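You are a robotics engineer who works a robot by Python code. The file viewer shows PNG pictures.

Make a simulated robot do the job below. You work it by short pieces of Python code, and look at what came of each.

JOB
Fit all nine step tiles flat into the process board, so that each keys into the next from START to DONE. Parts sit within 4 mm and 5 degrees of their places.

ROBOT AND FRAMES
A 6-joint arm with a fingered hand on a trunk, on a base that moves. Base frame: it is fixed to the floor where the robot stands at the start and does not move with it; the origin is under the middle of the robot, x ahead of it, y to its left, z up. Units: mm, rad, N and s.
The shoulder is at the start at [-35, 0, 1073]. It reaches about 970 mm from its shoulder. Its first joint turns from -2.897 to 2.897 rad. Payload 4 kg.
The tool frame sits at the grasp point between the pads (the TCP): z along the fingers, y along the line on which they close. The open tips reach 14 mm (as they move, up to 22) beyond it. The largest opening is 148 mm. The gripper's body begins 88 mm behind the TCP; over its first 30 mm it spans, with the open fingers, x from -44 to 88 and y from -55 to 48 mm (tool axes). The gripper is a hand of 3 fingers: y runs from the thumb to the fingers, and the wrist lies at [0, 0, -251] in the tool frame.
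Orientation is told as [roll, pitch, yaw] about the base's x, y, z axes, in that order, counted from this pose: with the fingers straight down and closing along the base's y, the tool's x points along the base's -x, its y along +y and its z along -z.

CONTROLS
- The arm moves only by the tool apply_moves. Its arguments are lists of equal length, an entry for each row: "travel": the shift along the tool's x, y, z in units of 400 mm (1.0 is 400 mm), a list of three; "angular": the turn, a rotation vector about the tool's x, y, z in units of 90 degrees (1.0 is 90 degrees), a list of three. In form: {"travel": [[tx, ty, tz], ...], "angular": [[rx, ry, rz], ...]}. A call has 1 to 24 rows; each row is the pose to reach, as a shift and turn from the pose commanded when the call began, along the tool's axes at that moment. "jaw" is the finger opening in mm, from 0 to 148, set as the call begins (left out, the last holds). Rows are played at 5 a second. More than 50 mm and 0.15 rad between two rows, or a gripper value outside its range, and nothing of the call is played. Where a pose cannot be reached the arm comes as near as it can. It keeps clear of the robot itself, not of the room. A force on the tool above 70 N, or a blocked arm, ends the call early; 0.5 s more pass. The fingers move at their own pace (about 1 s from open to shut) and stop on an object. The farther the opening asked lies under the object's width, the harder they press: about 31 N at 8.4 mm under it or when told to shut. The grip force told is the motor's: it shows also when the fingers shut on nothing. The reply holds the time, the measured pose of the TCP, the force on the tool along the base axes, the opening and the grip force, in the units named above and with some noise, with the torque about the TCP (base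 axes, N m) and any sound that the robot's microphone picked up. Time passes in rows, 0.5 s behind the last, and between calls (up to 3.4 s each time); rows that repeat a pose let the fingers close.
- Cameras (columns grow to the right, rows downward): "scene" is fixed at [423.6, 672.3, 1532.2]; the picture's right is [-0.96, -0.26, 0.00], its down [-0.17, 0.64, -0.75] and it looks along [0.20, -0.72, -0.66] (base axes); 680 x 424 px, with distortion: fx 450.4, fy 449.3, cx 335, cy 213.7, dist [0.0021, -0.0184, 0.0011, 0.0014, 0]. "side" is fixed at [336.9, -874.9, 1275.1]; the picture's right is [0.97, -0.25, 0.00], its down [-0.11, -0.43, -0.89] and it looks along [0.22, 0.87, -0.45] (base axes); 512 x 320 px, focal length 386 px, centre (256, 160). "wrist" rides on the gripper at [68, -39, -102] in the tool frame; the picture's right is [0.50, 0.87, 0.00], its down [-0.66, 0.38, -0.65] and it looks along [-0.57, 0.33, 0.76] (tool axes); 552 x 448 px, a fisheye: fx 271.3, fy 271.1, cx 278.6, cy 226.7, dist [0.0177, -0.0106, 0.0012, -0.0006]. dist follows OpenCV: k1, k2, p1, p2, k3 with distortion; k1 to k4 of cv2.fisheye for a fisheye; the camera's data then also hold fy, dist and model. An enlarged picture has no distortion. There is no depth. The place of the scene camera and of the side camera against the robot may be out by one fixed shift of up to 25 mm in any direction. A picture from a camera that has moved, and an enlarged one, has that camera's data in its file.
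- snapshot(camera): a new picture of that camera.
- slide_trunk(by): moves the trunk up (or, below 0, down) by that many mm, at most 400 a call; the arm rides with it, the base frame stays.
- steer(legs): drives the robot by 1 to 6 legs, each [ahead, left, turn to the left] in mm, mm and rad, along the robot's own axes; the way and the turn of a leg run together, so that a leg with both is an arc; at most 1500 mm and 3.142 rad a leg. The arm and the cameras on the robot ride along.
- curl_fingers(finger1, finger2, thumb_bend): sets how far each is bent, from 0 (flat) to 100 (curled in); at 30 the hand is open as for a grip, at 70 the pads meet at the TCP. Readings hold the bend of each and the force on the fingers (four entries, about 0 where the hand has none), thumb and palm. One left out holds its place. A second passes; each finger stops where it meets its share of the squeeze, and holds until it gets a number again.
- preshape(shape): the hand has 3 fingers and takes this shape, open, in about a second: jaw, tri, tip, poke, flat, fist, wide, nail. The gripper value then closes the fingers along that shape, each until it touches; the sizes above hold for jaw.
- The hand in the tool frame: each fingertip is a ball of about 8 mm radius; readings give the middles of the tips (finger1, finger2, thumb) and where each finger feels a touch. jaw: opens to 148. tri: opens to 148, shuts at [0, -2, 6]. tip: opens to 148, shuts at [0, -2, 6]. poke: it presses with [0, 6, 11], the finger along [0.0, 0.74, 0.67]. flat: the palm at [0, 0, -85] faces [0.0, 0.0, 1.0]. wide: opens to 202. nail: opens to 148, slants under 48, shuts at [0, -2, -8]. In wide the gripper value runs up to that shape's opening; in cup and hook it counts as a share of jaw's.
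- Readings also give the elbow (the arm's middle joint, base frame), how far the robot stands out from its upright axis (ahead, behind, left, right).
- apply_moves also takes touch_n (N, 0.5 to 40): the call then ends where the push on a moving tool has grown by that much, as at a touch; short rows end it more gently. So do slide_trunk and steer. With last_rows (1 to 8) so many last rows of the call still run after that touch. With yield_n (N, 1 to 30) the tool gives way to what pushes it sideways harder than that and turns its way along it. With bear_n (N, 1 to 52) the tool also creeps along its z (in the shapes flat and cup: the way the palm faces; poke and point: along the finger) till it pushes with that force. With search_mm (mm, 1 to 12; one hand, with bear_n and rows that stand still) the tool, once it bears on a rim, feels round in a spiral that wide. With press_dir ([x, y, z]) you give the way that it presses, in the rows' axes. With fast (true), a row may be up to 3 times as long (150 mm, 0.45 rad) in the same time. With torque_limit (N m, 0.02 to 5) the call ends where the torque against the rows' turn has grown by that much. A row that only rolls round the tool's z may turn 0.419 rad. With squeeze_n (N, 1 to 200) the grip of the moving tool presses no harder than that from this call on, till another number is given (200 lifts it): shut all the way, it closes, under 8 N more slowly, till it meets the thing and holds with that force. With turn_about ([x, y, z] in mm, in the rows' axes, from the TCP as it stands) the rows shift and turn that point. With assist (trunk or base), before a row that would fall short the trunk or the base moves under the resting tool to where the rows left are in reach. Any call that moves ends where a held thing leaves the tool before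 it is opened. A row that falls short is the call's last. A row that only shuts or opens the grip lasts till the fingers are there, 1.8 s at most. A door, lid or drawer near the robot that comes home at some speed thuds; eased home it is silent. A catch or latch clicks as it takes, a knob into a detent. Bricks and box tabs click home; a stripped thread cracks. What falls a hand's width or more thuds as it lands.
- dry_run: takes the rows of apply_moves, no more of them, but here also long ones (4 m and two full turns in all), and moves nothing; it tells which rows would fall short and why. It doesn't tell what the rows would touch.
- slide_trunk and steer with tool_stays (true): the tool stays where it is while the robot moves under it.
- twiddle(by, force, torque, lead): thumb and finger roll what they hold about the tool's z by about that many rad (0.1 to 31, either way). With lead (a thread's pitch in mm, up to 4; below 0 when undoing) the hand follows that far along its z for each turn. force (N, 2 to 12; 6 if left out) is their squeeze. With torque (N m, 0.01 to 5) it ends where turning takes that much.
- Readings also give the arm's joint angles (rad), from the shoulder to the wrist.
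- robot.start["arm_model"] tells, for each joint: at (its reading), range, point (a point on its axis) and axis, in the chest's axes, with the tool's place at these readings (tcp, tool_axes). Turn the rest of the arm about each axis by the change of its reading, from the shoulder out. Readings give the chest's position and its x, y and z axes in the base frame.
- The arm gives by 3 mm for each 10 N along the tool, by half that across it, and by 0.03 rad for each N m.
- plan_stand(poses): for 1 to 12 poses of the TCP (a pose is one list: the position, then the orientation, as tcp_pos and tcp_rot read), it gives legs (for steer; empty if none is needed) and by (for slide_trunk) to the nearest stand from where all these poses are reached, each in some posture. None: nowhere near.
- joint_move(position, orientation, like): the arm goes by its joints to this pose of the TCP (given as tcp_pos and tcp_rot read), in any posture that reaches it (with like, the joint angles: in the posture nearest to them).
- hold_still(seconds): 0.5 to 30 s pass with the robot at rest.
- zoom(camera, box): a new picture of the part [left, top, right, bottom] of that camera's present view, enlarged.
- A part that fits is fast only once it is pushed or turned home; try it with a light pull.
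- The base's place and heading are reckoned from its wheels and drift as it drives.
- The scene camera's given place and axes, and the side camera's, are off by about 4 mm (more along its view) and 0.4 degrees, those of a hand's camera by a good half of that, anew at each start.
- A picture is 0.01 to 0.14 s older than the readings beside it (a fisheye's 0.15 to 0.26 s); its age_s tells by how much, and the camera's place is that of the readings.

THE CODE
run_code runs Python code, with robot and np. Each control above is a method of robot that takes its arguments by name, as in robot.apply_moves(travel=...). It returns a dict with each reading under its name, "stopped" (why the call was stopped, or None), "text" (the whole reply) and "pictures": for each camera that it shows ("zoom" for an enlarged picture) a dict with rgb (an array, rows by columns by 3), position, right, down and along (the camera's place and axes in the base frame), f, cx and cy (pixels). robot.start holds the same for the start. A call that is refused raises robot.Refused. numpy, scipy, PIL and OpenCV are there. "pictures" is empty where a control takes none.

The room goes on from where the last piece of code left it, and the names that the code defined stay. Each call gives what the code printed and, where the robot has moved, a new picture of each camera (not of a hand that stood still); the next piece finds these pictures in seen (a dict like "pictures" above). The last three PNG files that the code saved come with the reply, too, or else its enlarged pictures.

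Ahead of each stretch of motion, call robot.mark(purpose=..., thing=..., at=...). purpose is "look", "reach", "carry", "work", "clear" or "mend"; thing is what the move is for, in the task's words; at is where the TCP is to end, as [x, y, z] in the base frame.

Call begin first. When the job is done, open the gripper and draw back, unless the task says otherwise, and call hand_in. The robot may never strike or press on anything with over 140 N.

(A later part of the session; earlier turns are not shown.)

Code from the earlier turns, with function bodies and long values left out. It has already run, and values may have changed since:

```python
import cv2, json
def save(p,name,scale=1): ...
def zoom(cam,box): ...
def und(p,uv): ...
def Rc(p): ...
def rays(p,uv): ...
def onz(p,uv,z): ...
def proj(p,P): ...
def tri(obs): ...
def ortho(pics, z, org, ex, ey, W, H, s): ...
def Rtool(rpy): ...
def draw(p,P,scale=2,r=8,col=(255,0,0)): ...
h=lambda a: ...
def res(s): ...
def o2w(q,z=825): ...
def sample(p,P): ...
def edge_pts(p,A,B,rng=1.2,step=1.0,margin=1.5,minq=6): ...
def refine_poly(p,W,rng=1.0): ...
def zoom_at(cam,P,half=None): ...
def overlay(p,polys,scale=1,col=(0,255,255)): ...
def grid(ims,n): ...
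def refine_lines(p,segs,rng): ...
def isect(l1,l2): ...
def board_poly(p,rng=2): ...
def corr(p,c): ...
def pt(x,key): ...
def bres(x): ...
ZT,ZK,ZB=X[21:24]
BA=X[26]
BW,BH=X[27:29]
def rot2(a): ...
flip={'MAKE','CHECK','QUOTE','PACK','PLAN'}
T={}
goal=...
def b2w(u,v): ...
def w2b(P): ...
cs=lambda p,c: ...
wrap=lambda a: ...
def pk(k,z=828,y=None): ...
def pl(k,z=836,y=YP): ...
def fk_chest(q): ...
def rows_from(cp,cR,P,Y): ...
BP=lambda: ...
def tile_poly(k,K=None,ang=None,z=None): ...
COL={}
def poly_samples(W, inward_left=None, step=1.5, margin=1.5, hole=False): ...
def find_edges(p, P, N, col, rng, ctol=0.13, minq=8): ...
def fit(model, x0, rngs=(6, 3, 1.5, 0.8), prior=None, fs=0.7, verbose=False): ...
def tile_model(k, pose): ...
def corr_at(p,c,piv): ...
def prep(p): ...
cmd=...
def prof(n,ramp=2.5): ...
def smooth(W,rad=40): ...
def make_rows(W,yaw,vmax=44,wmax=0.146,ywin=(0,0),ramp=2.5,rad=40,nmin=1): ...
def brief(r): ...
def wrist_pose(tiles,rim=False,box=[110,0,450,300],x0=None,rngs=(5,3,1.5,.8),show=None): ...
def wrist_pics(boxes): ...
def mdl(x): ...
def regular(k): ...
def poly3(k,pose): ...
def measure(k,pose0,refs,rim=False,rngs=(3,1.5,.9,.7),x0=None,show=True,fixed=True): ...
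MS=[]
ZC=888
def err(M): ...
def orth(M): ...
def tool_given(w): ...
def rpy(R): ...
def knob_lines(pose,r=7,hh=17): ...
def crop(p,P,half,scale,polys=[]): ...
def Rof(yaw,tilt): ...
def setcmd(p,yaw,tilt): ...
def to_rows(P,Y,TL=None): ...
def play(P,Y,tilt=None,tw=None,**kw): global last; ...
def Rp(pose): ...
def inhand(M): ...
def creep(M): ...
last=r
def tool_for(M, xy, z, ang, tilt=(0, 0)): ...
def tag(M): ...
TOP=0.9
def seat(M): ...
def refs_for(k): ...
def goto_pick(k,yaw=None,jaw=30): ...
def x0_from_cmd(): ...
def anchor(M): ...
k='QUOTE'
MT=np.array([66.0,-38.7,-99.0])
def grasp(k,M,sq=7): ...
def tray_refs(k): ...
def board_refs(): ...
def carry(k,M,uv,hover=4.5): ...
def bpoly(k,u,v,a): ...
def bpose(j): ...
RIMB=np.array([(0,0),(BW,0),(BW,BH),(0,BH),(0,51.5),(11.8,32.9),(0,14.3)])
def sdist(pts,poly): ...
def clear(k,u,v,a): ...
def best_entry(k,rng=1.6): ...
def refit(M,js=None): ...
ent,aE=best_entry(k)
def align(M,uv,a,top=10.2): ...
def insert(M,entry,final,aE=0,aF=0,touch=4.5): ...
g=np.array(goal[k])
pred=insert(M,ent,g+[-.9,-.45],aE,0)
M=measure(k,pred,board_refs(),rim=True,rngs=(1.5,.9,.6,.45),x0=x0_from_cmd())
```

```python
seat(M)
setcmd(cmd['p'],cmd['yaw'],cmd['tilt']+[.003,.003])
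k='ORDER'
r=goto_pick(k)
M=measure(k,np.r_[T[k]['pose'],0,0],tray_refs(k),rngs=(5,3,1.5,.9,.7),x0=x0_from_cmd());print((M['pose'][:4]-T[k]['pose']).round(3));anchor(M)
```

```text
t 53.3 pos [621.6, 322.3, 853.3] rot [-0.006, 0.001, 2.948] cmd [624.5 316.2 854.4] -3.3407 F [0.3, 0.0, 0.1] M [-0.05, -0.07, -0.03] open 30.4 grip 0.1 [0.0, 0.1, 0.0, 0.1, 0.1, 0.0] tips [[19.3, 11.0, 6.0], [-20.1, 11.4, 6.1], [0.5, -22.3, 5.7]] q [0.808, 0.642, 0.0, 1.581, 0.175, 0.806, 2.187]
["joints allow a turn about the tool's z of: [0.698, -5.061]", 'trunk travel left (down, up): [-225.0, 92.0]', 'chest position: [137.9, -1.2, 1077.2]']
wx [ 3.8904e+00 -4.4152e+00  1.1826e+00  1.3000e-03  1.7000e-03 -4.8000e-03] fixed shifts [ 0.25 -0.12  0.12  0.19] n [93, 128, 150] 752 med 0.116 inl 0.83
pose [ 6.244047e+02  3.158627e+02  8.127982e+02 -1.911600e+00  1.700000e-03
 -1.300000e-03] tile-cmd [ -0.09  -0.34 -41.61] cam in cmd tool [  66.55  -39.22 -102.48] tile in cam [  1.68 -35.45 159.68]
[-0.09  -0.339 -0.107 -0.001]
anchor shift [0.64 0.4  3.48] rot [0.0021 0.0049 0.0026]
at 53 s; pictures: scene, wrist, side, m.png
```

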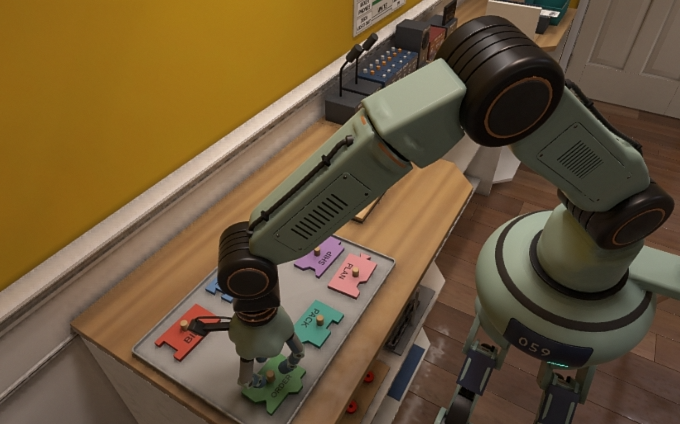

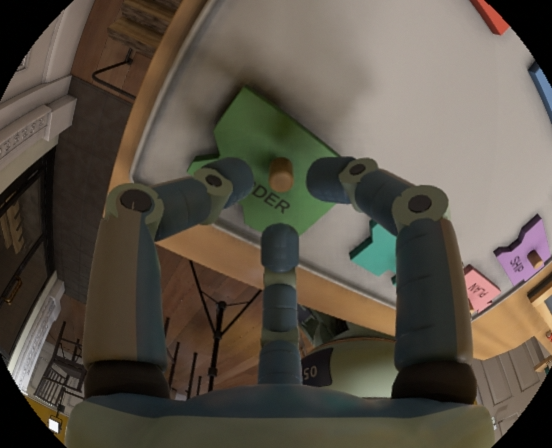

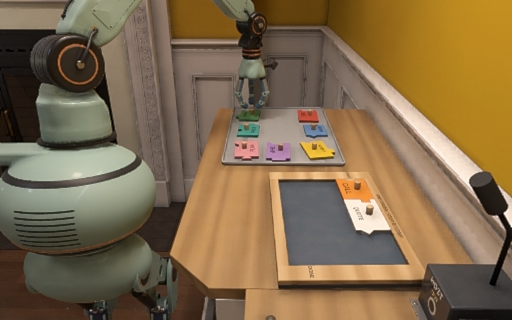

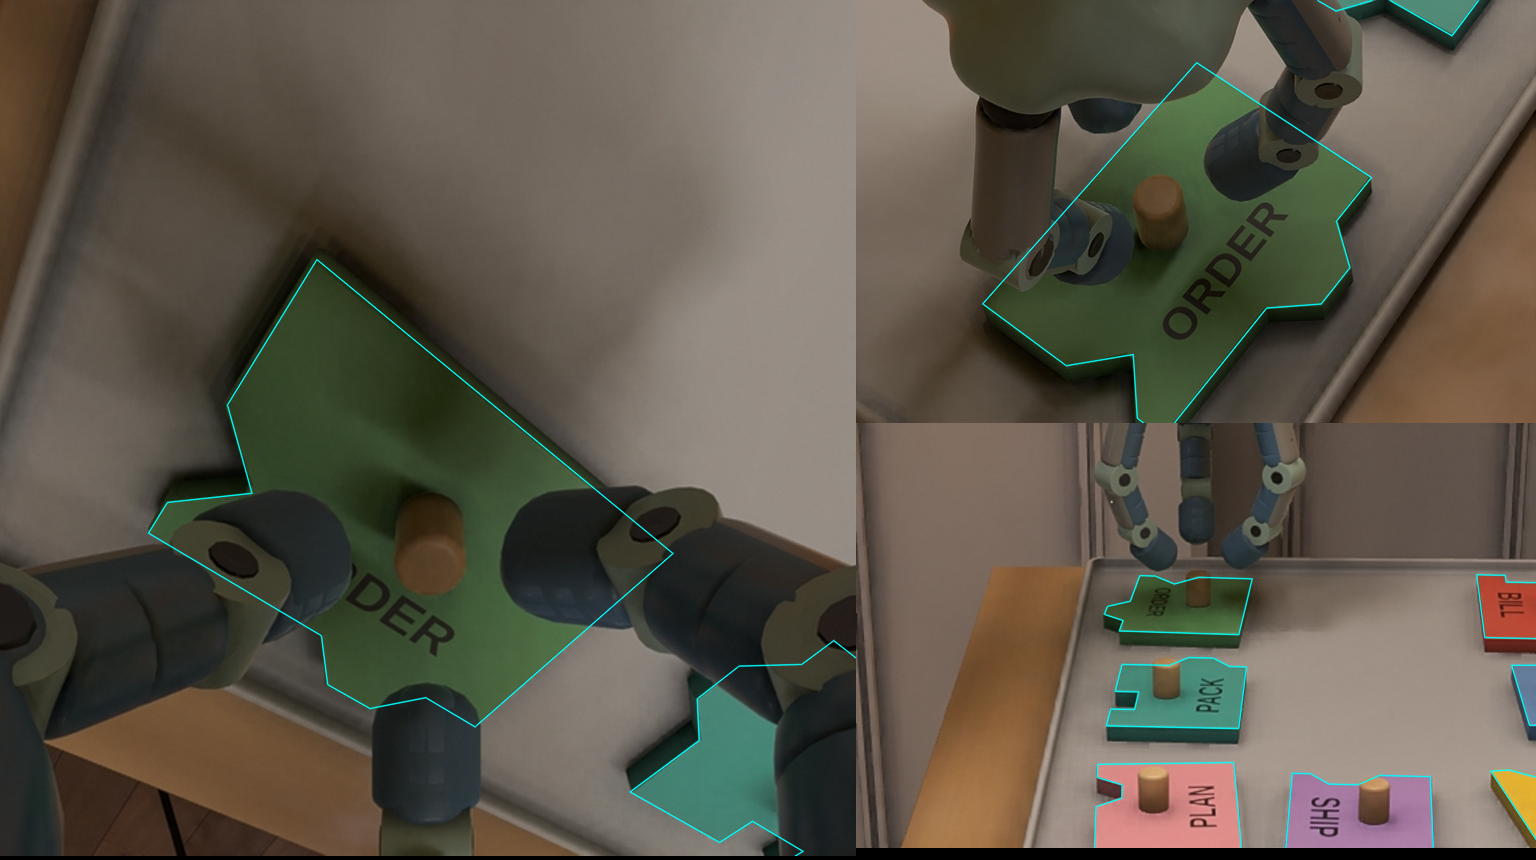

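```python
Mq=[m for m in MS if m['k']=='QUOTE'][0]
def hubs(p,c,rad=45):
    g=cv2.resize(p['rgb'],None,fx=3,fy=3,interpolation=cv2.INTER_CUBIC)
    u,v=(proj(p,c)[0]+.5)*3;u,v=int(u),int(v);x0,y0=max(0,u-370),max(0,v-330)
    return g[y0:y0+600,x0:x0+740],(x0,y0)
ims=[];offs=[]
for m in (Mq,M):
    c=m['cam']-Rtool([0,0,m['yaw']])@MT
    for p in m['F']:
        im,of=hubs(p,c+[0,0,5]);ims.append(im);offs.append(of)
print(offs,[i.shape for i in ims]);save(grid(ims,2),'a.png')
```

```text
[(528, 36), (408, 0), (489, 74), (404, 0)] [(600, 740, 3), (600, 740, 3), (600, 740, 3), (600, 740, 3)]
at 53 s; pictures: a.png
```

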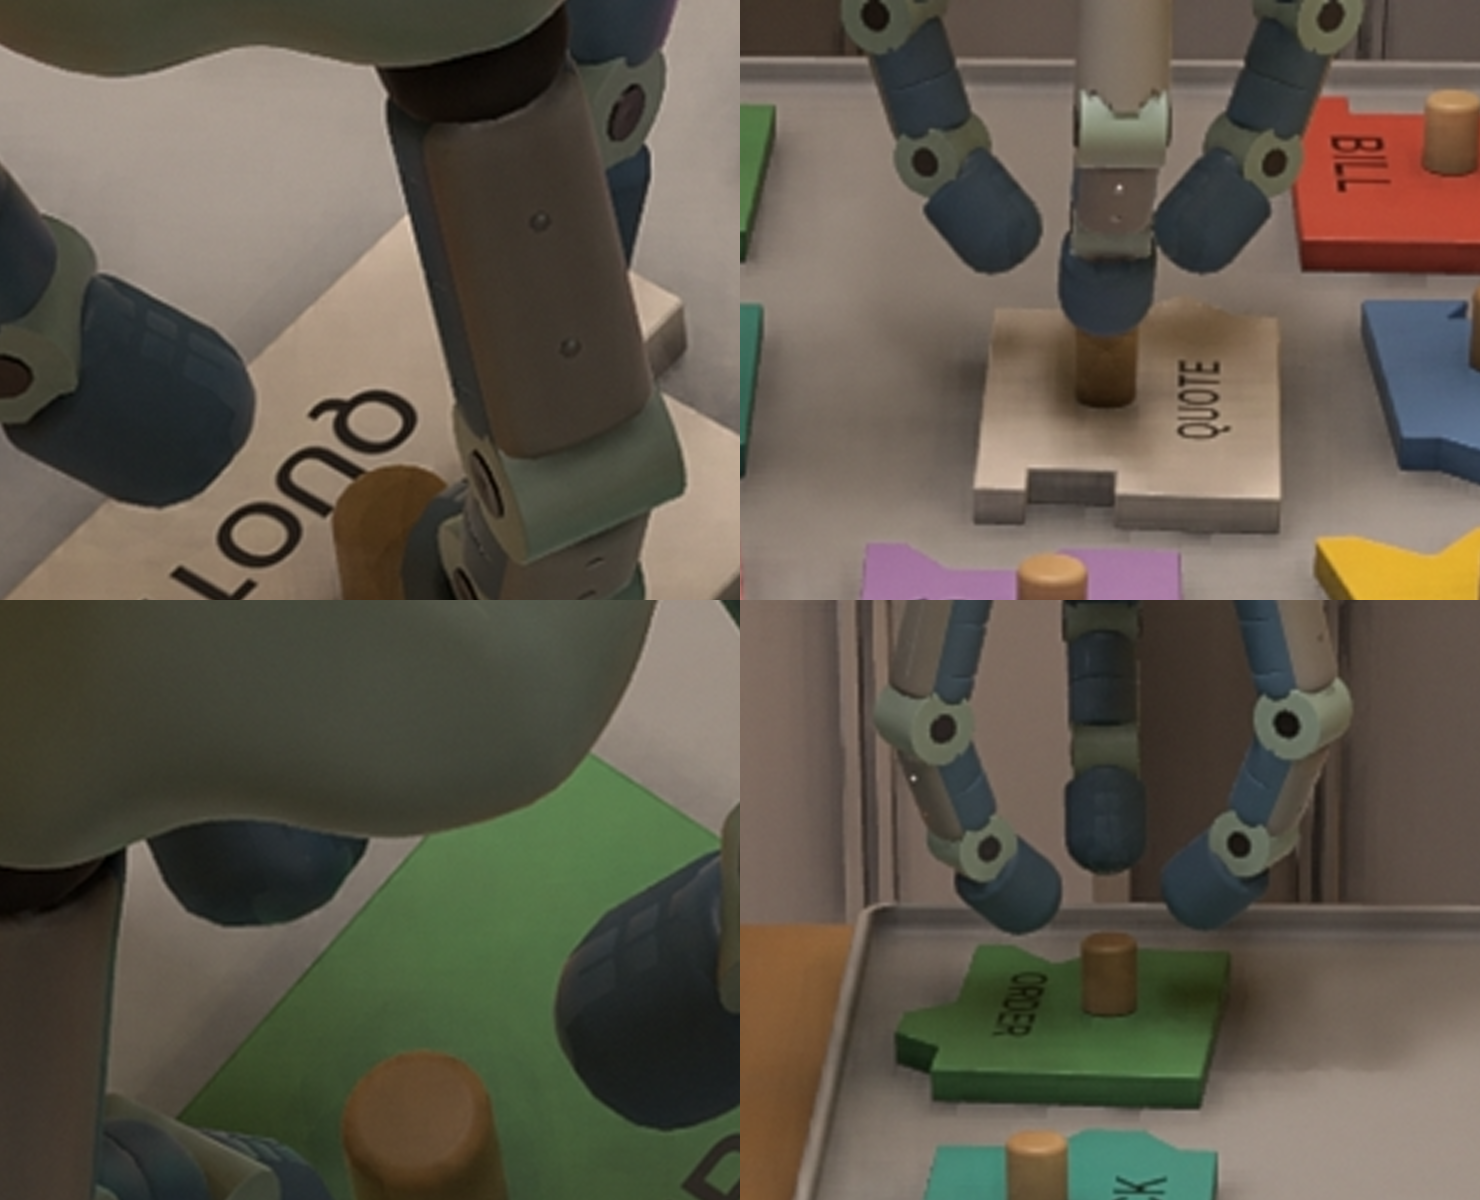

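```python
setcmd([624.8,316.2,855.6],cmd['yaw'],cmd['tilt'])
r=grasp(k,M)
M=measure(k,M['pose'],tray_refs(k),rngs=(3,1.5,.9,.7),x0=x0_from_cmd());print((M['pose'][:4]-T[k]['pose']).round(3))
```

```text
t 55.1 pos [620.8, 321.5, 827.8] rot [-0.006, 0.001, 2.948] cmd [624.4 315.9 830.3] -3.3407 F [0.1, 0.1, -0.2] M [0.03, -0.01, 0.02] open 30.4 grip 0.0 [0.0, 0.1, 0.1, 0.0, 0.0, 0.0] tips [[19.3, 11.0, 6.0], [-20.1, 11.4, 6.1], [0.5, -22.3, 5.7]] q [0.806, 0.682, 0.0, 1.588, 0.185, 0.757, 2.178]
["joints allow a turn about the tool's z of: [0.698, -5.061]", 'trunk travel left (down, up): [-225.0, 92.0]', 'chest position: [137.9, -1.2, 1077.2]']
t 56.4 pos [620.9, 321.4, 827.9] rot [-0.006, 0.001, 2.948] cmd [624.4 315.9 830.3] -3.3407 F [0.2, 0.1, 0.5] M [-0.01, -0.02, 0.02] open 9.8 grip 5.6 [3.8, 4.3, 0.1, 0.0, 4.2, 0.0] tips [[10.3, 7.5, 6.1], [-11.4, 7.5, 5.4], [0.7, -12.3, 6.3]] q [0.806, 0.682, 0.0, 1.588, 0.185, 0.757, 2.178]
['mean force: [-0.2, -0.07, -0.04]', 'touch: [[5.5, 4.5, 5.6], [-6.7, 4.9, 5.7], [0.4, -5.6, 6.3]]', "joints allow a turn about the tool's z of: [0.698, -5.061]", 'trunk travel left (down, up): [-225.0, 92.0]', 'chest position: [138.0, -1.1, 1077.2]']
wx [ 1.9183e+00 -6.0653e+00 -2.9372e+00 -1.7000e-03  2.9000e-03 -7.4000e-03] fixed shifts [ 0.18 -0.06  0.13  0.15] n [62, 63, 107] 715 med 0.123 inl 0.83
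pose [ 6.246571e+02  3.150155e+02  8.128427e+02 -1.921900e+00  2.300000e-03
  1.000000e-03] tile-cmd [  0.25  -0.85 -17.46] cam in cmd tool [ 66.38 -37.65 -98.26] tile in cam [  1.01 -17.81 137.48]
[ 0.163 -1.186 -0.062 -0.012]
at 56 s; pictures: scene, wrist, side, m.png
```

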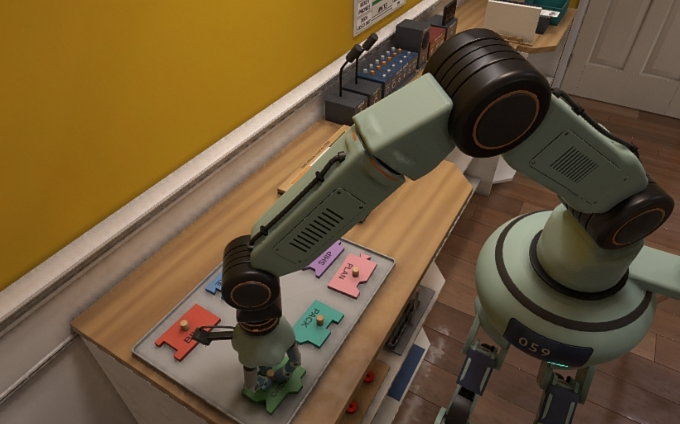

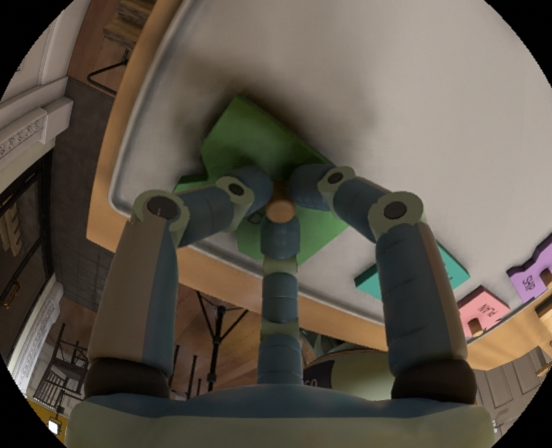

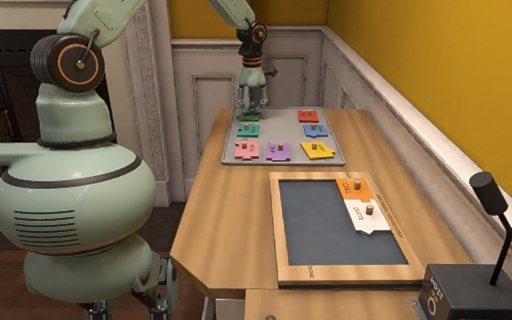

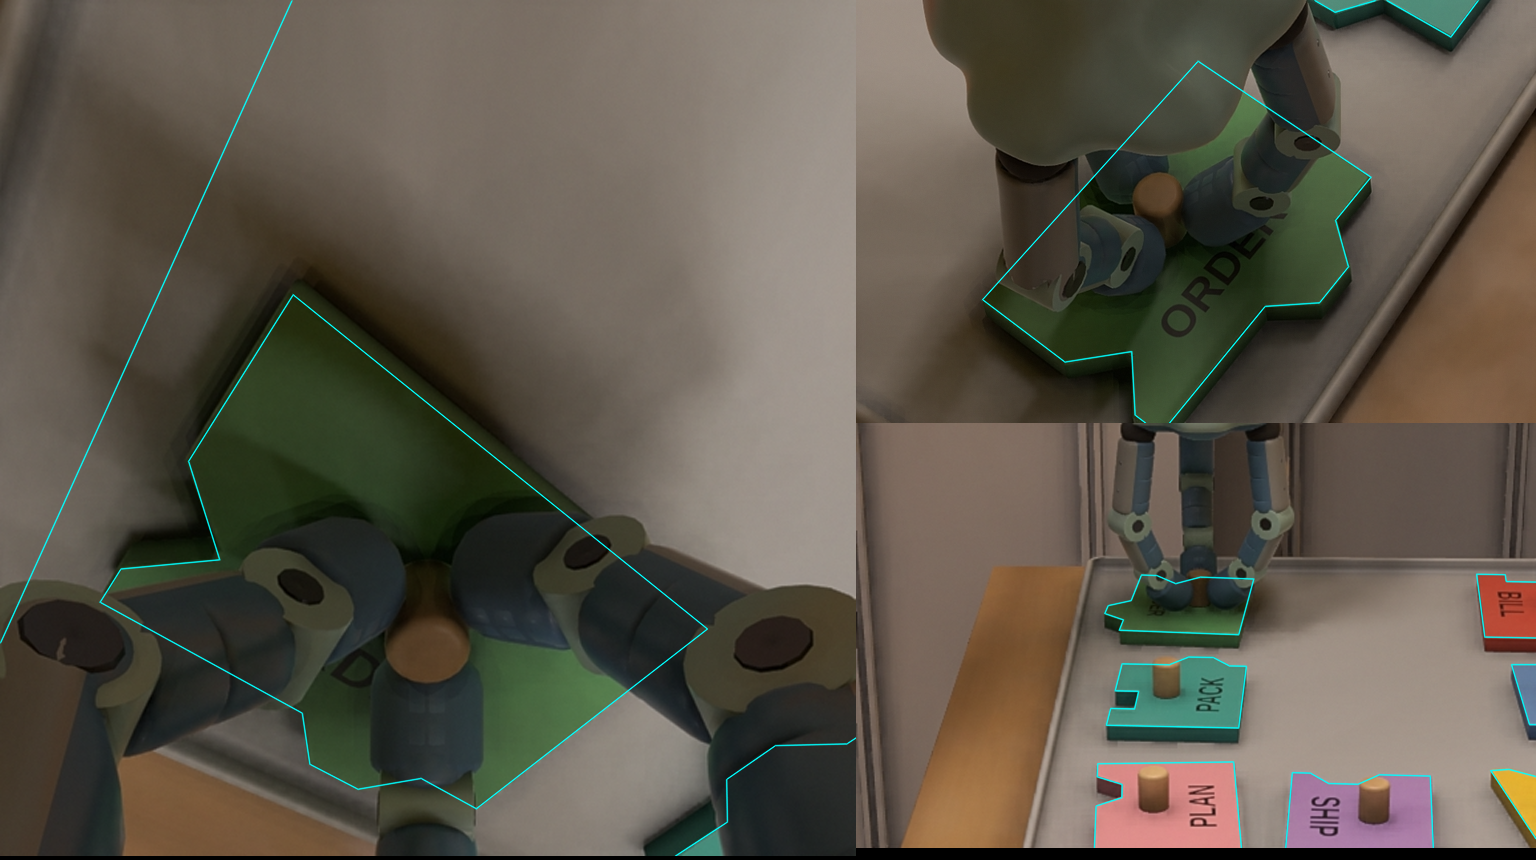

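```python
ref=inhand(M)
pred=carry(k,M,np.array(goal[k]),hover=5.5)
if pred is not None and last['stopped'] is None:
    M=measure(k,pred,board_refs(),rim=True,rngs=(5,3,1.5,.9,.7),x0=x0_from_cmd());err(M);creep(M)
    refit(M);ent,aE=best_entry(k)
```

```text
24 rows 0.112 every row is in reach
t 61.7 pos [684.6, -414.2, 847.7] rot [0.002, -0.002, 3.06] cmd [ 683.1 -420.5  851.7] -3.2284 F [0.5, 0.4, -0.1] M [-0.02, 0.0, -0.03] open 9.8 grip 5.0 [4.4, 4.5, 0.0, 0.0, 4.7, 0.0] tips [[10.9, 5.6, 6.6], [-11.1, 7.0, 6.3], [0.7, -12.3, 6.3]] q [2.032, 1.255, 0.0, 0.737, 0.161, 1.229, 0.906]
['touch: [[5.8, 4.2, 6.0], [-6.3, 3.9, 6.2], [0.3, -5.4, 5.9]]', "joints allow a turn about the tool's z of: [2.094, -3.84]", 'trunk travel left (down, up): [-225.0, 92.0]', 'chest position: [137.9, -1.2, 1077.2]']
wx [-2.7030e+00 -6.3921e+00 -2.0696e+00  4.1000e-03 -1.1000e-03 -7.3000e-03] fixed shifts [ 0.05 -0.07 -0.17 -0.11] n [119, 125, 150] 923 med 0.073 inl 0.82
pose [ 6.839564e+02 -4.214523e+02  8.337416e+02 -1.808400e+00 -3.200000e-03
 -1.430000e-02] tile-cmd [  0.88  -0.97 -18.01] cam in cmd tool [ 65.27 -37.99 -97.08] tile in cam [  1.77 -18.02 136.26]
ERR u,v [ 0.03 -0.55] yaw deg 0.07 top above rim 12.95 tilt [-0.003 -0.014]
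in-hand shift (tool) [ 1.21  0.18 -0.79] turn [-0.002  0.013  0.   ]
refit CALL [-0.06 -0.34] 0.04 was [-0.75 -0.5 ] 0.25 206 0.94
refit QUOTE [-1.07 -0.32] 0.07 was [-1.06 -0.33] 0.04 734 0.96
entry [0.    0.2   0.    1.117] {'rim': np.float64(1.12), 'QUOTE': np.float64(1.13)}
at 62 s; pictures: scene, wrist, side, m.png
```

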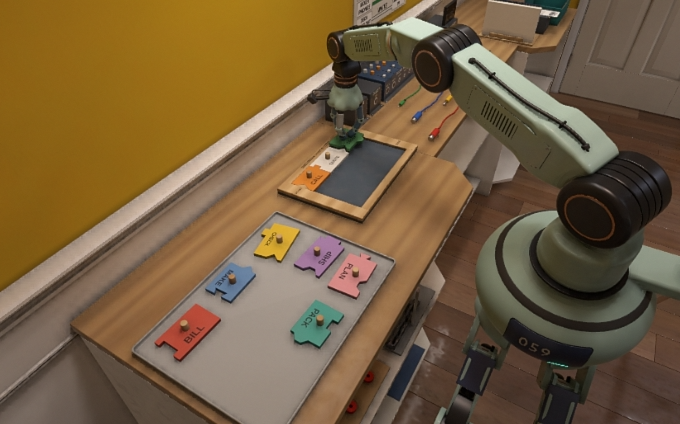

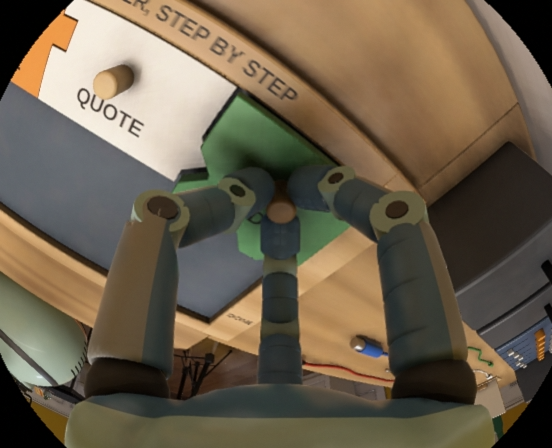

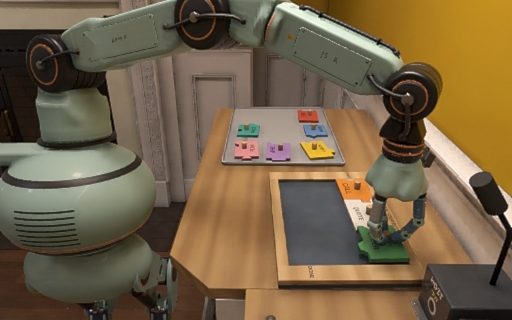

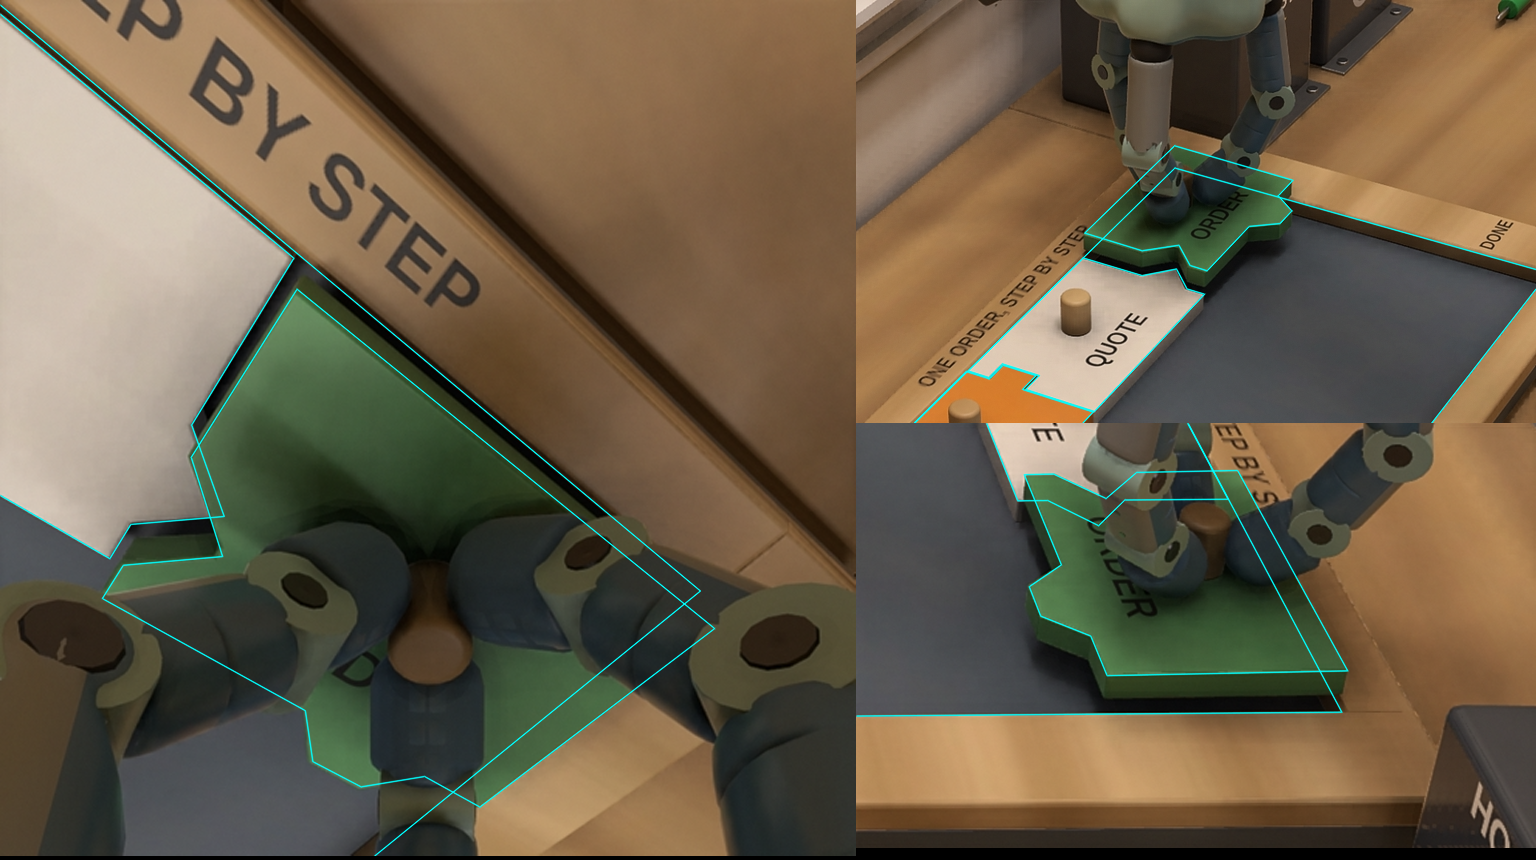

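```python
T['CALL']['pose']=np.r_[b2w(*(np.array(goal['CALL'])+[-.72,-.53])),ZB+TOP,BA+.003]
def refit(M,js=None):
    for j in js or board_refs():
        if j==M['k']: continue
        p0=T[j]['pose'];pics=M['W']+M['F']
        x,info=fit(lambda x:[(p,*tile_model(j,np.r_[x[0],x[1],p0[2],x[2]]),COL[j]) for p in pics],p0[[0,1,3]],(.9,.6),prior=lambda x:(x-p0[[0,1,3]])*[.3,.3,10])
        ok=sum(info['n'])>450
        if ok: print('refit',j,(w2b(x[:2])-goal[j]).round(2),round(np.degrees(wrap(x[2]-BA)),2),'was',(w2b(p0[:2])-goal[j]).round(2),round(np.degrees(wrap(p0[3]-BA)),2),sum(info['n']),round(info['inl'],2))
        if ok: T[j]['pose']=np.r_[x[0],x[1],p0[2],x[2]]
def fixed_only(M):
    k=M['k']
    x,info=fit(lambda x:[(p,*tile_model(k,x),COL[k]) for p in M['F']],M['pose'],(1.2,.8,.6),prior=lambda x:x[4:]*3)
    print('fixed only:',end=' ');err(dict(k=k,pose=x));print(info['n'],round(info['med'],3));return x
xf=fixed_only(M)
save(np.hstack([crop(M['F'][0],M['pose'][:3],400,3,[poly3(k,xf)]),crop(M['F'][1],M['pose'][:3],400,3,[poly3(k,xf)])]),'a.png')
save(cv2.resize(np.clip(M['W'][0]['rgb']*1.5,0,255).astype(np.uint8),None,fx=2,fy=2,interpolation=cv2.INTER_CUBIC),'b.png')
```

```text
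fixed only: ERR u,v [ 0.07 -0.63] yaw deg 0.01 top above rim 12.86 tilt [-0.005 -0.014]
[126, 150] 0.055
Traceback (most recent call last):
  File "code45", line 16, in <module>
    save(np.hstack([crop(M['F'][0],M['pose'][:3],400,3,[poly3(k,xf)]),crop(M['F'][1],M['pose'][:3],400,3,[poly3(k,xf)])]),'a.png')
         ~~~~~~~~~^^^^^^^^^^^^^^^^^^^^^^^^^^^^^^^^^^^^^^^^^^^^^^^^^^^^^^^^^^^^^^^^^^^^^^^^^^^^^^^^^^^^^^^^^^^^^^^^^^^^^^^
ValueError: all the input array dimensions except for the concatenation axis must match exactly, but along dimension 0, the array at index 0 has size 800 and the array at index 1 has size 722
at 62 s; pictures: none, as the robot has not moved
```

```python
g=np.array(goal[k]);anchor(M)
pred=insert(M,ent,g+[.2,-.4],aE,0)
M=measure(k,pred,board_refs(),rim=True,rngs=(1.5,.9,.6,.45),x0=x0_from_cmd());err(M)
print(clear(k,*w2b(M['pose'][:2]),wrap(M['pose'][3]-BA)))
```

```text
anchor shift [-0.79 -0.65 -1.92] rot [0.0003 0.0026 0.0032]
t 64.3 pos [684.9, -413.9, 835.5] rot [-0.002, -0.01, 3.062] cmd [ 682.3 -421.3  837.2] -3.2296 F [-0.8, -1.2, 0.3] M [0.03, 0.01, -0.05] open 9.9 grip 4.8 [4.5, 4.7, 0.1, 0.0, 4.8, 0.0] tips [[10.9, 5.6, 6.6], [-11.1, 7.0, 6.3], [0.7, -12.3, 6.3]] q [2.028, 1.281, 0.0, 0.717, 0.157, 1.23, 0.909]
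['touch: [[6.0, 3.7, 6.6], [-6.2, 3.9, 6.1], [0.0, -6.5, 6.4]]', "joints allow a turn about the tool's z of: [2.094, -3.84]", 'trunk travel left (down, up): [-225.0, 92.0]', 'chest position: [137.8, -1.1, 1077.2]']
wx [-3.0191e+00 -6.0347e+00 -1.5142e+00  3.4000e-03 -2.9000e-03 -7.1000e-03] fixed shifts [ 0.14  0.04 -0.15 -0.08] n [104, 129, 150] 991 med 0.075 inl 0.86
pose [ 6.835265e+02 -4.213676e+02  8.216734e+02 -1.809800e+00  4.300000e-03
 -0.000000e+00] tile-cmd [  1.2   -0.06 -15.53] cam in cmd tool [ 66.7  -38.78 -99.68] tile in cam [  1.54 -18.25 136.86]
ERR u,v [ 0.05 -0.12] yaw deg -0.01 top above rim 0.88 tilt [ 0.004 -0.   ]
{'rim': np.float64(0.7897491455078125), 'QUOTE': np.float64(1.3937332773763167)}
at 64 s; pictures: scene, wrist, side, m.png
```

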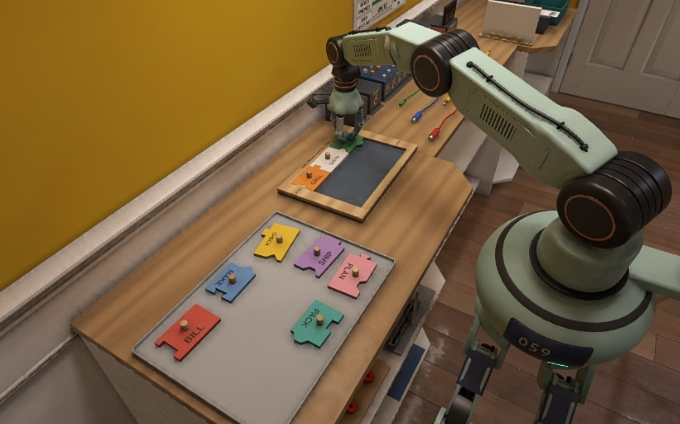

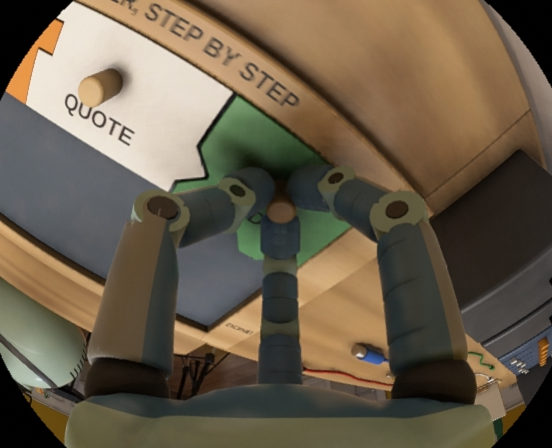

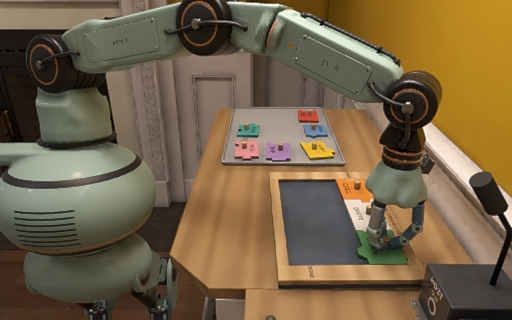

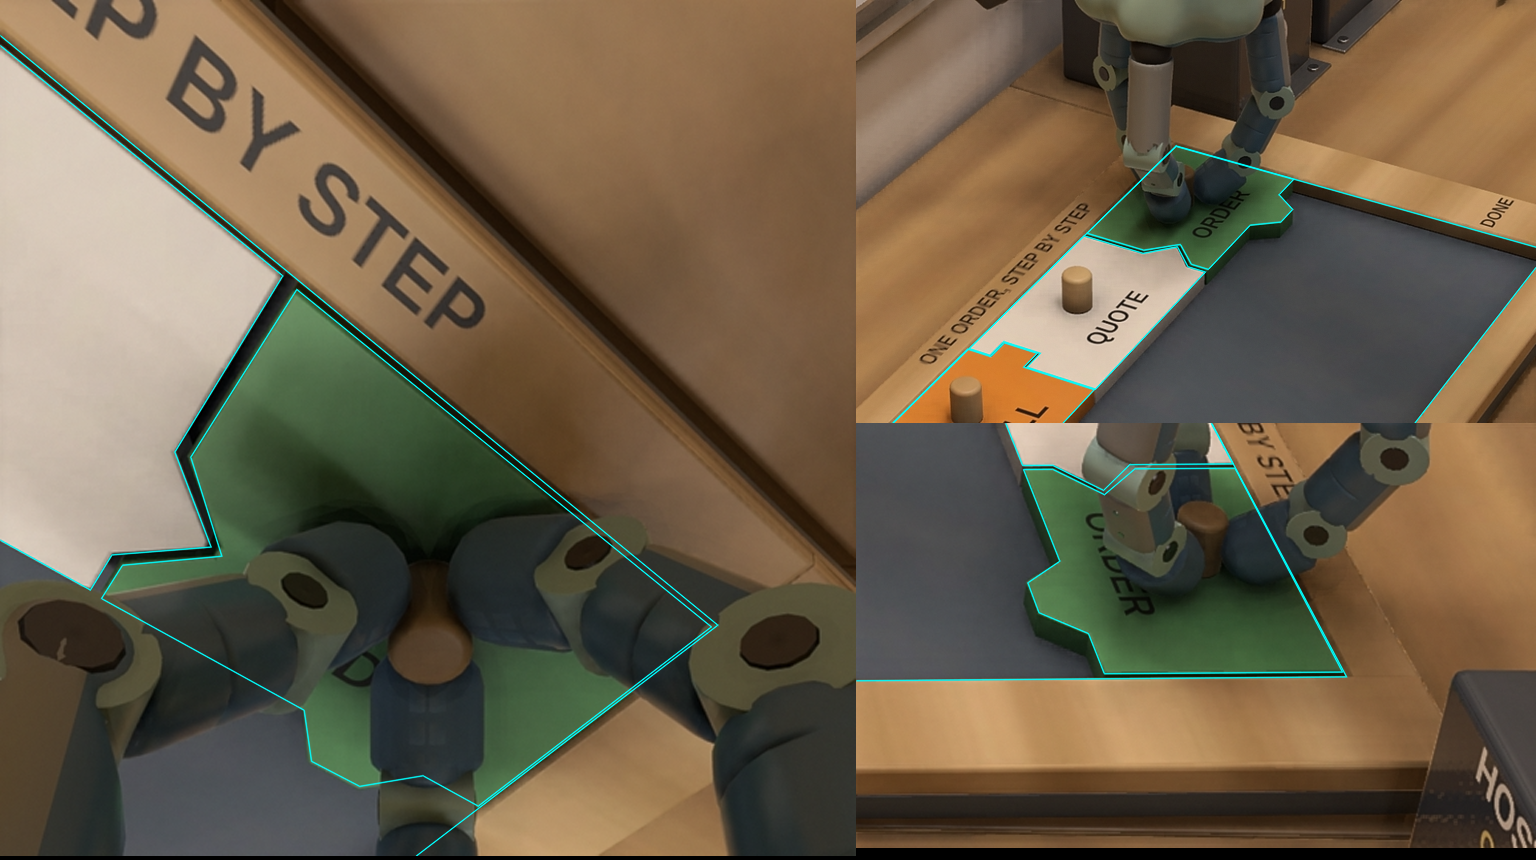

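```python
def release_to(k2,M):
    seat(M)
    setcmd(np.r_[M['pose'][:2]-(cmd['R']@[0,0,17.])[:2],ZB+TOP+17.0-0.4],cmd['yaw'],cmd['tilt'])
    r=goto_pick(k2)
    M2=measure(k2,np.r_[T[k2]['pose'],0,0],tray_refs(k2),rngs=(5,3,1.5,.9,.7),x0=x0_from_cmd());print((M2['pose'][:4]-T[k2]['pose']).round(3))
    p=M2['cam']-cmd['R']@MT;zg=p[2]-M2['wx'][2]-1.9
    print('hand by wrist fit',(p-cmd['p']).round(2),'z by given',round(zg-cmd['p'][2],2),'z by reading',round(last['tcp_pos'][2]+1.3-cmd['p'][2],2))
    return M2,p,zg
k='PLAN'
M,ph,zg=release_to(k,M)
```

```text
t 68.2 pos [537.6, 62.5, 853.7] rot [-0.003, 0.004, 3.062] cmd [540.3  57.4 854.4] -3.2296 F [0.1, 0.6, -0.1] M [0.01, -0.01, -0.01] open 30.6 grip 0.0 [0.1, 0.0, 0.0, 0.0, 0.0, 0.0] tips [[19.8, 10.5, 5.8], [-20.4, 11.4, 5.7], [0.4, -22.6, 6.7]] q [1.276, 0.407, 0.0, 2.197, 0.34, 0.508, 1.426]
["joints allow a turn about the tool's z of: [1.571, -4.363]", 'trunk travel left (down, up): [-225.0, 92.0]', 'chest position: [137.9, -1.2, 1077.2]']
wx [ 1.7827e+00 -3.8866e+00 -1.8692e+00 -8.0000e-04  3.0000e-03 -7.3000e-03] fixed shifts [-0.14 -0.01  0.16  0.26] n [165, 165, 158] 893 med 0.121 inl 0.83
pose [5.405179e+02 5.717410e+01 8.130536e+02 1.349900e+00 7.100000e-03
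 1.370000e-02] tile-cmd [  0.22  -0.25 -41.35] cam in cmd tool [ 64.87 -39.44 -98.43] tile in cam [  1.88 -33.97 155.34]
[ 0.223 -0.253  0.149 -0.003]
hand by wrist fit [-1.06  0.83 -0.57] z by given -0.61 z by reading 0.59
at 68 s; pictures: scene, wrist, side, m.png
```

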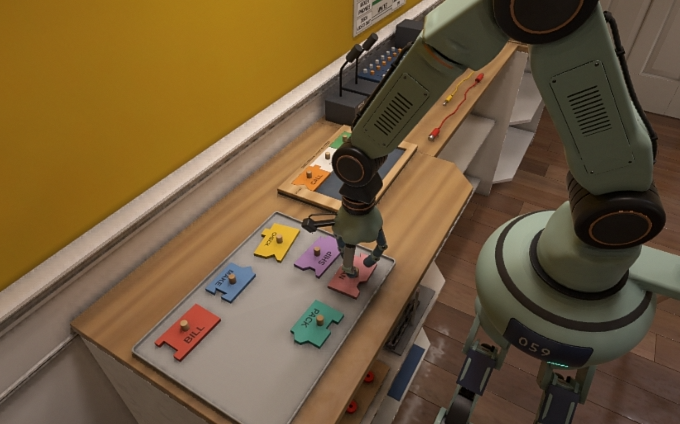

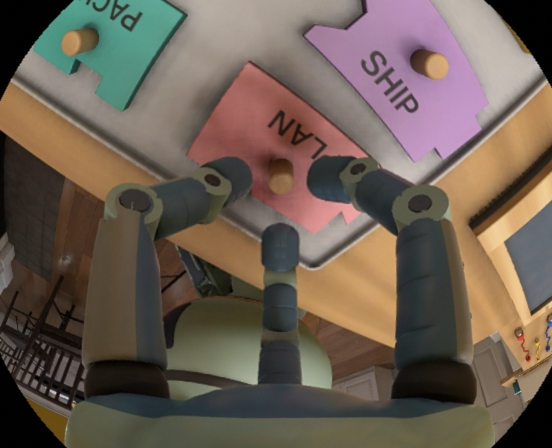

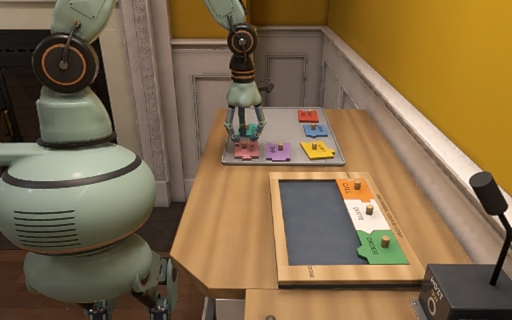

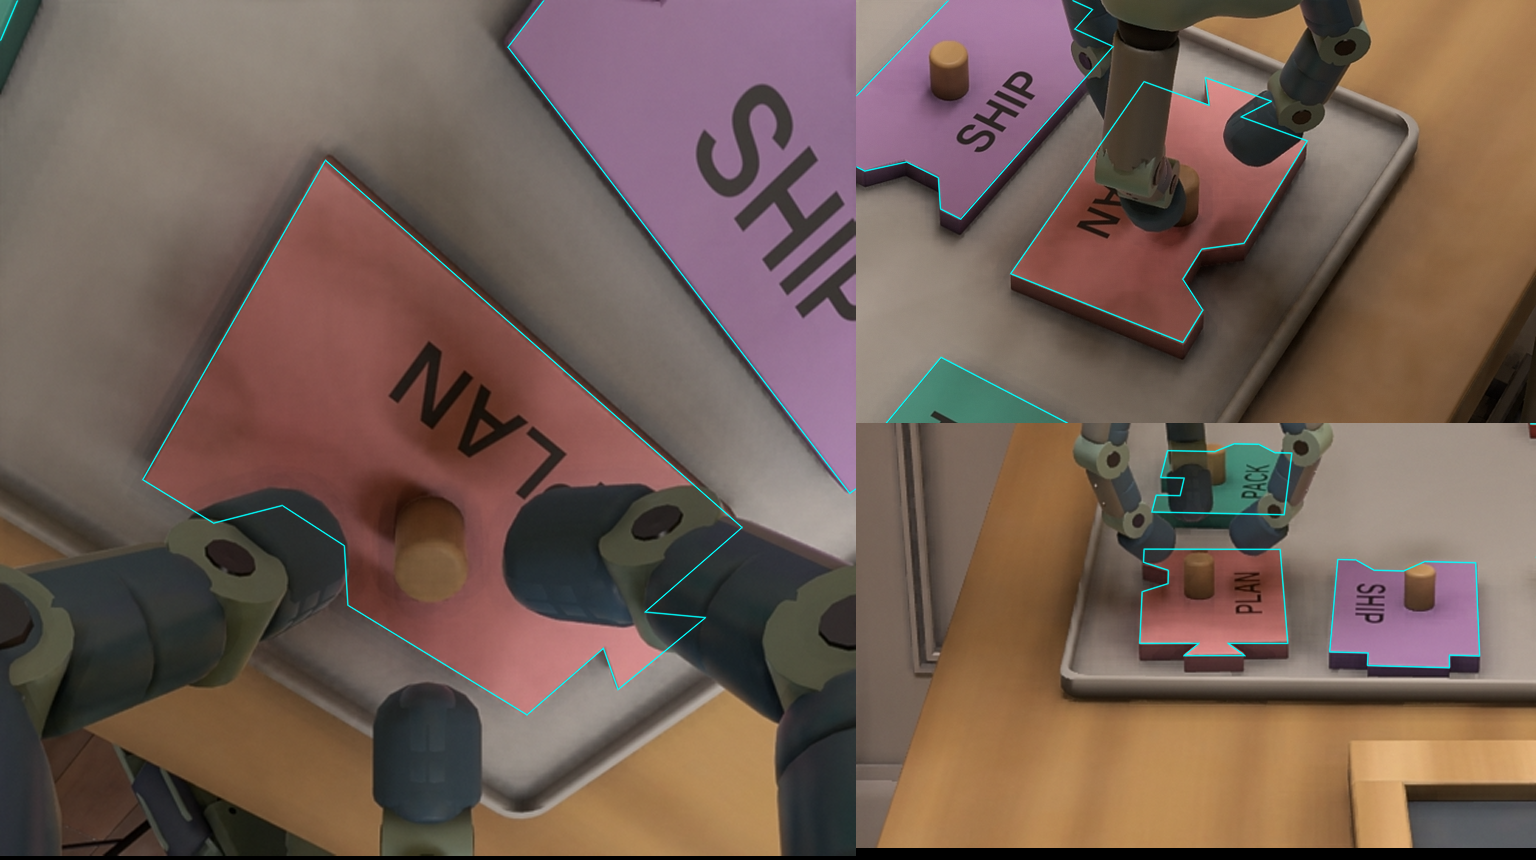

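```python
for j in ('PLAN','SHIP','BILL','CHECK'):
    L=T[j]['loc'];e=np.roll(L,-1,0)-L
    hy=sorted({round(L[i,1],3) for i in range(len(L)) if abs(e[i,1])<1e-6 and (abs(L[i,1]-26.5)<1.5 or abs(L[i,1]+38.5)<1.5)})
    L[np.abs(L[:,1]-hy[0])<.02,1]=-38.48;L[np.abs(L[:,1]-hy[-1])<.02,1]=26.48
    T[j]['smp']=poly_samples(L)[:2]
setcmd(np.r_[ph[:2],cmd['p'][2]-.3],cmd['yaw'],cmd['tilt'])
M['pose'][2]=ZT
r=grasp(k,M)
M=measure(k,np.r_[M['pose'][:4],0,0],tray_refs(k),rngs=(3,1.5,.9,.7),x0=x0_from_cmd());print((M['pose'][:4]-T[k]['pose']).round(3))
```

```text
t 69.9 pos [538.6, 62.7, 828.9] rot [-0.003, 0.004, 3.062] cmd [540.5  57.2 830.4] -3.2296 F [0.0, -1.2, 0.4] M [0.01, 0.02, 0.0] open 30.6 grip 0.1 [0.0, 0.0, 0.0, 0.1, 0.0, 0.1] tips [[19.8, 10.5, 5.8], [-20.4, 11.4, 5.7], [0.4, -22.6, 6.7]] q [1.267, 0.468, 0.0, 2.196, 0.38, 0.452, 1.389]
["joints allow a turn about the tool's z of: [1.571, -4.363]", 'trunk travel left (down, up): [-225.0, 92.0]', 'chest position: [138.0, -1.1, 1077.2]']
t 71.1 pos [538.6, 62.6, 829.1] rot [-0.003, 0.004, 3.062] cmd [540.5  57.2 830.4] -3.2296 F [0.6, -0.4, 0.4] M [0.02, 0.0, -0.04] open 8.7 grip 4.6 [3.6, 4.5, 0.0, 0.0, 4.4, 0.0] tips [[11.5, 5.8, 6.6], [-10.7, 7.2, 6.3], [-0.2, -12.8, 5.5]] q [1.269, 0.468, 0.0, 2.197, 0.38, 0.452, 1.388]
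['mean force: [-0.1, -0.11, 0.28]', 'touch: [[5.8, 3.2, 6.1], [-6.6, 2.5, 5.9], [0.2, -7.0, 5.3]]', "joints allow a turn about the tool's z of: [1.571, -4.363]", 'trunk travel left (down, up): [-225.0, 92.0]', 'chest position: [137.9, -1.2, 1077.2]']
wx [ 2.1308e+00 -5.1825e+00 -2.2603e+00  2.8000e-03  2.3000e-03 -4.7000e-03] fixed shifts [0.17 0.1  0.1  0.26] n [137, 130, 145] 858 med 0.142 inl 0.71
pose [ 5.419010e+02  5.735780e+01  8.127042e+02  1.345400e+00 -2.700000e-03
  1.100000e-03] tile-cmd [  1.38   0.18 -17.7 ] cam in cmd tool [ 66.51 -38.23 -99.33] tile in cam [  0.4  -19.01 137.91]
[ 1.607 -0.069 -0.201 -0.008]
at 71 s; pictures: scene, wrist, side, m.png
```

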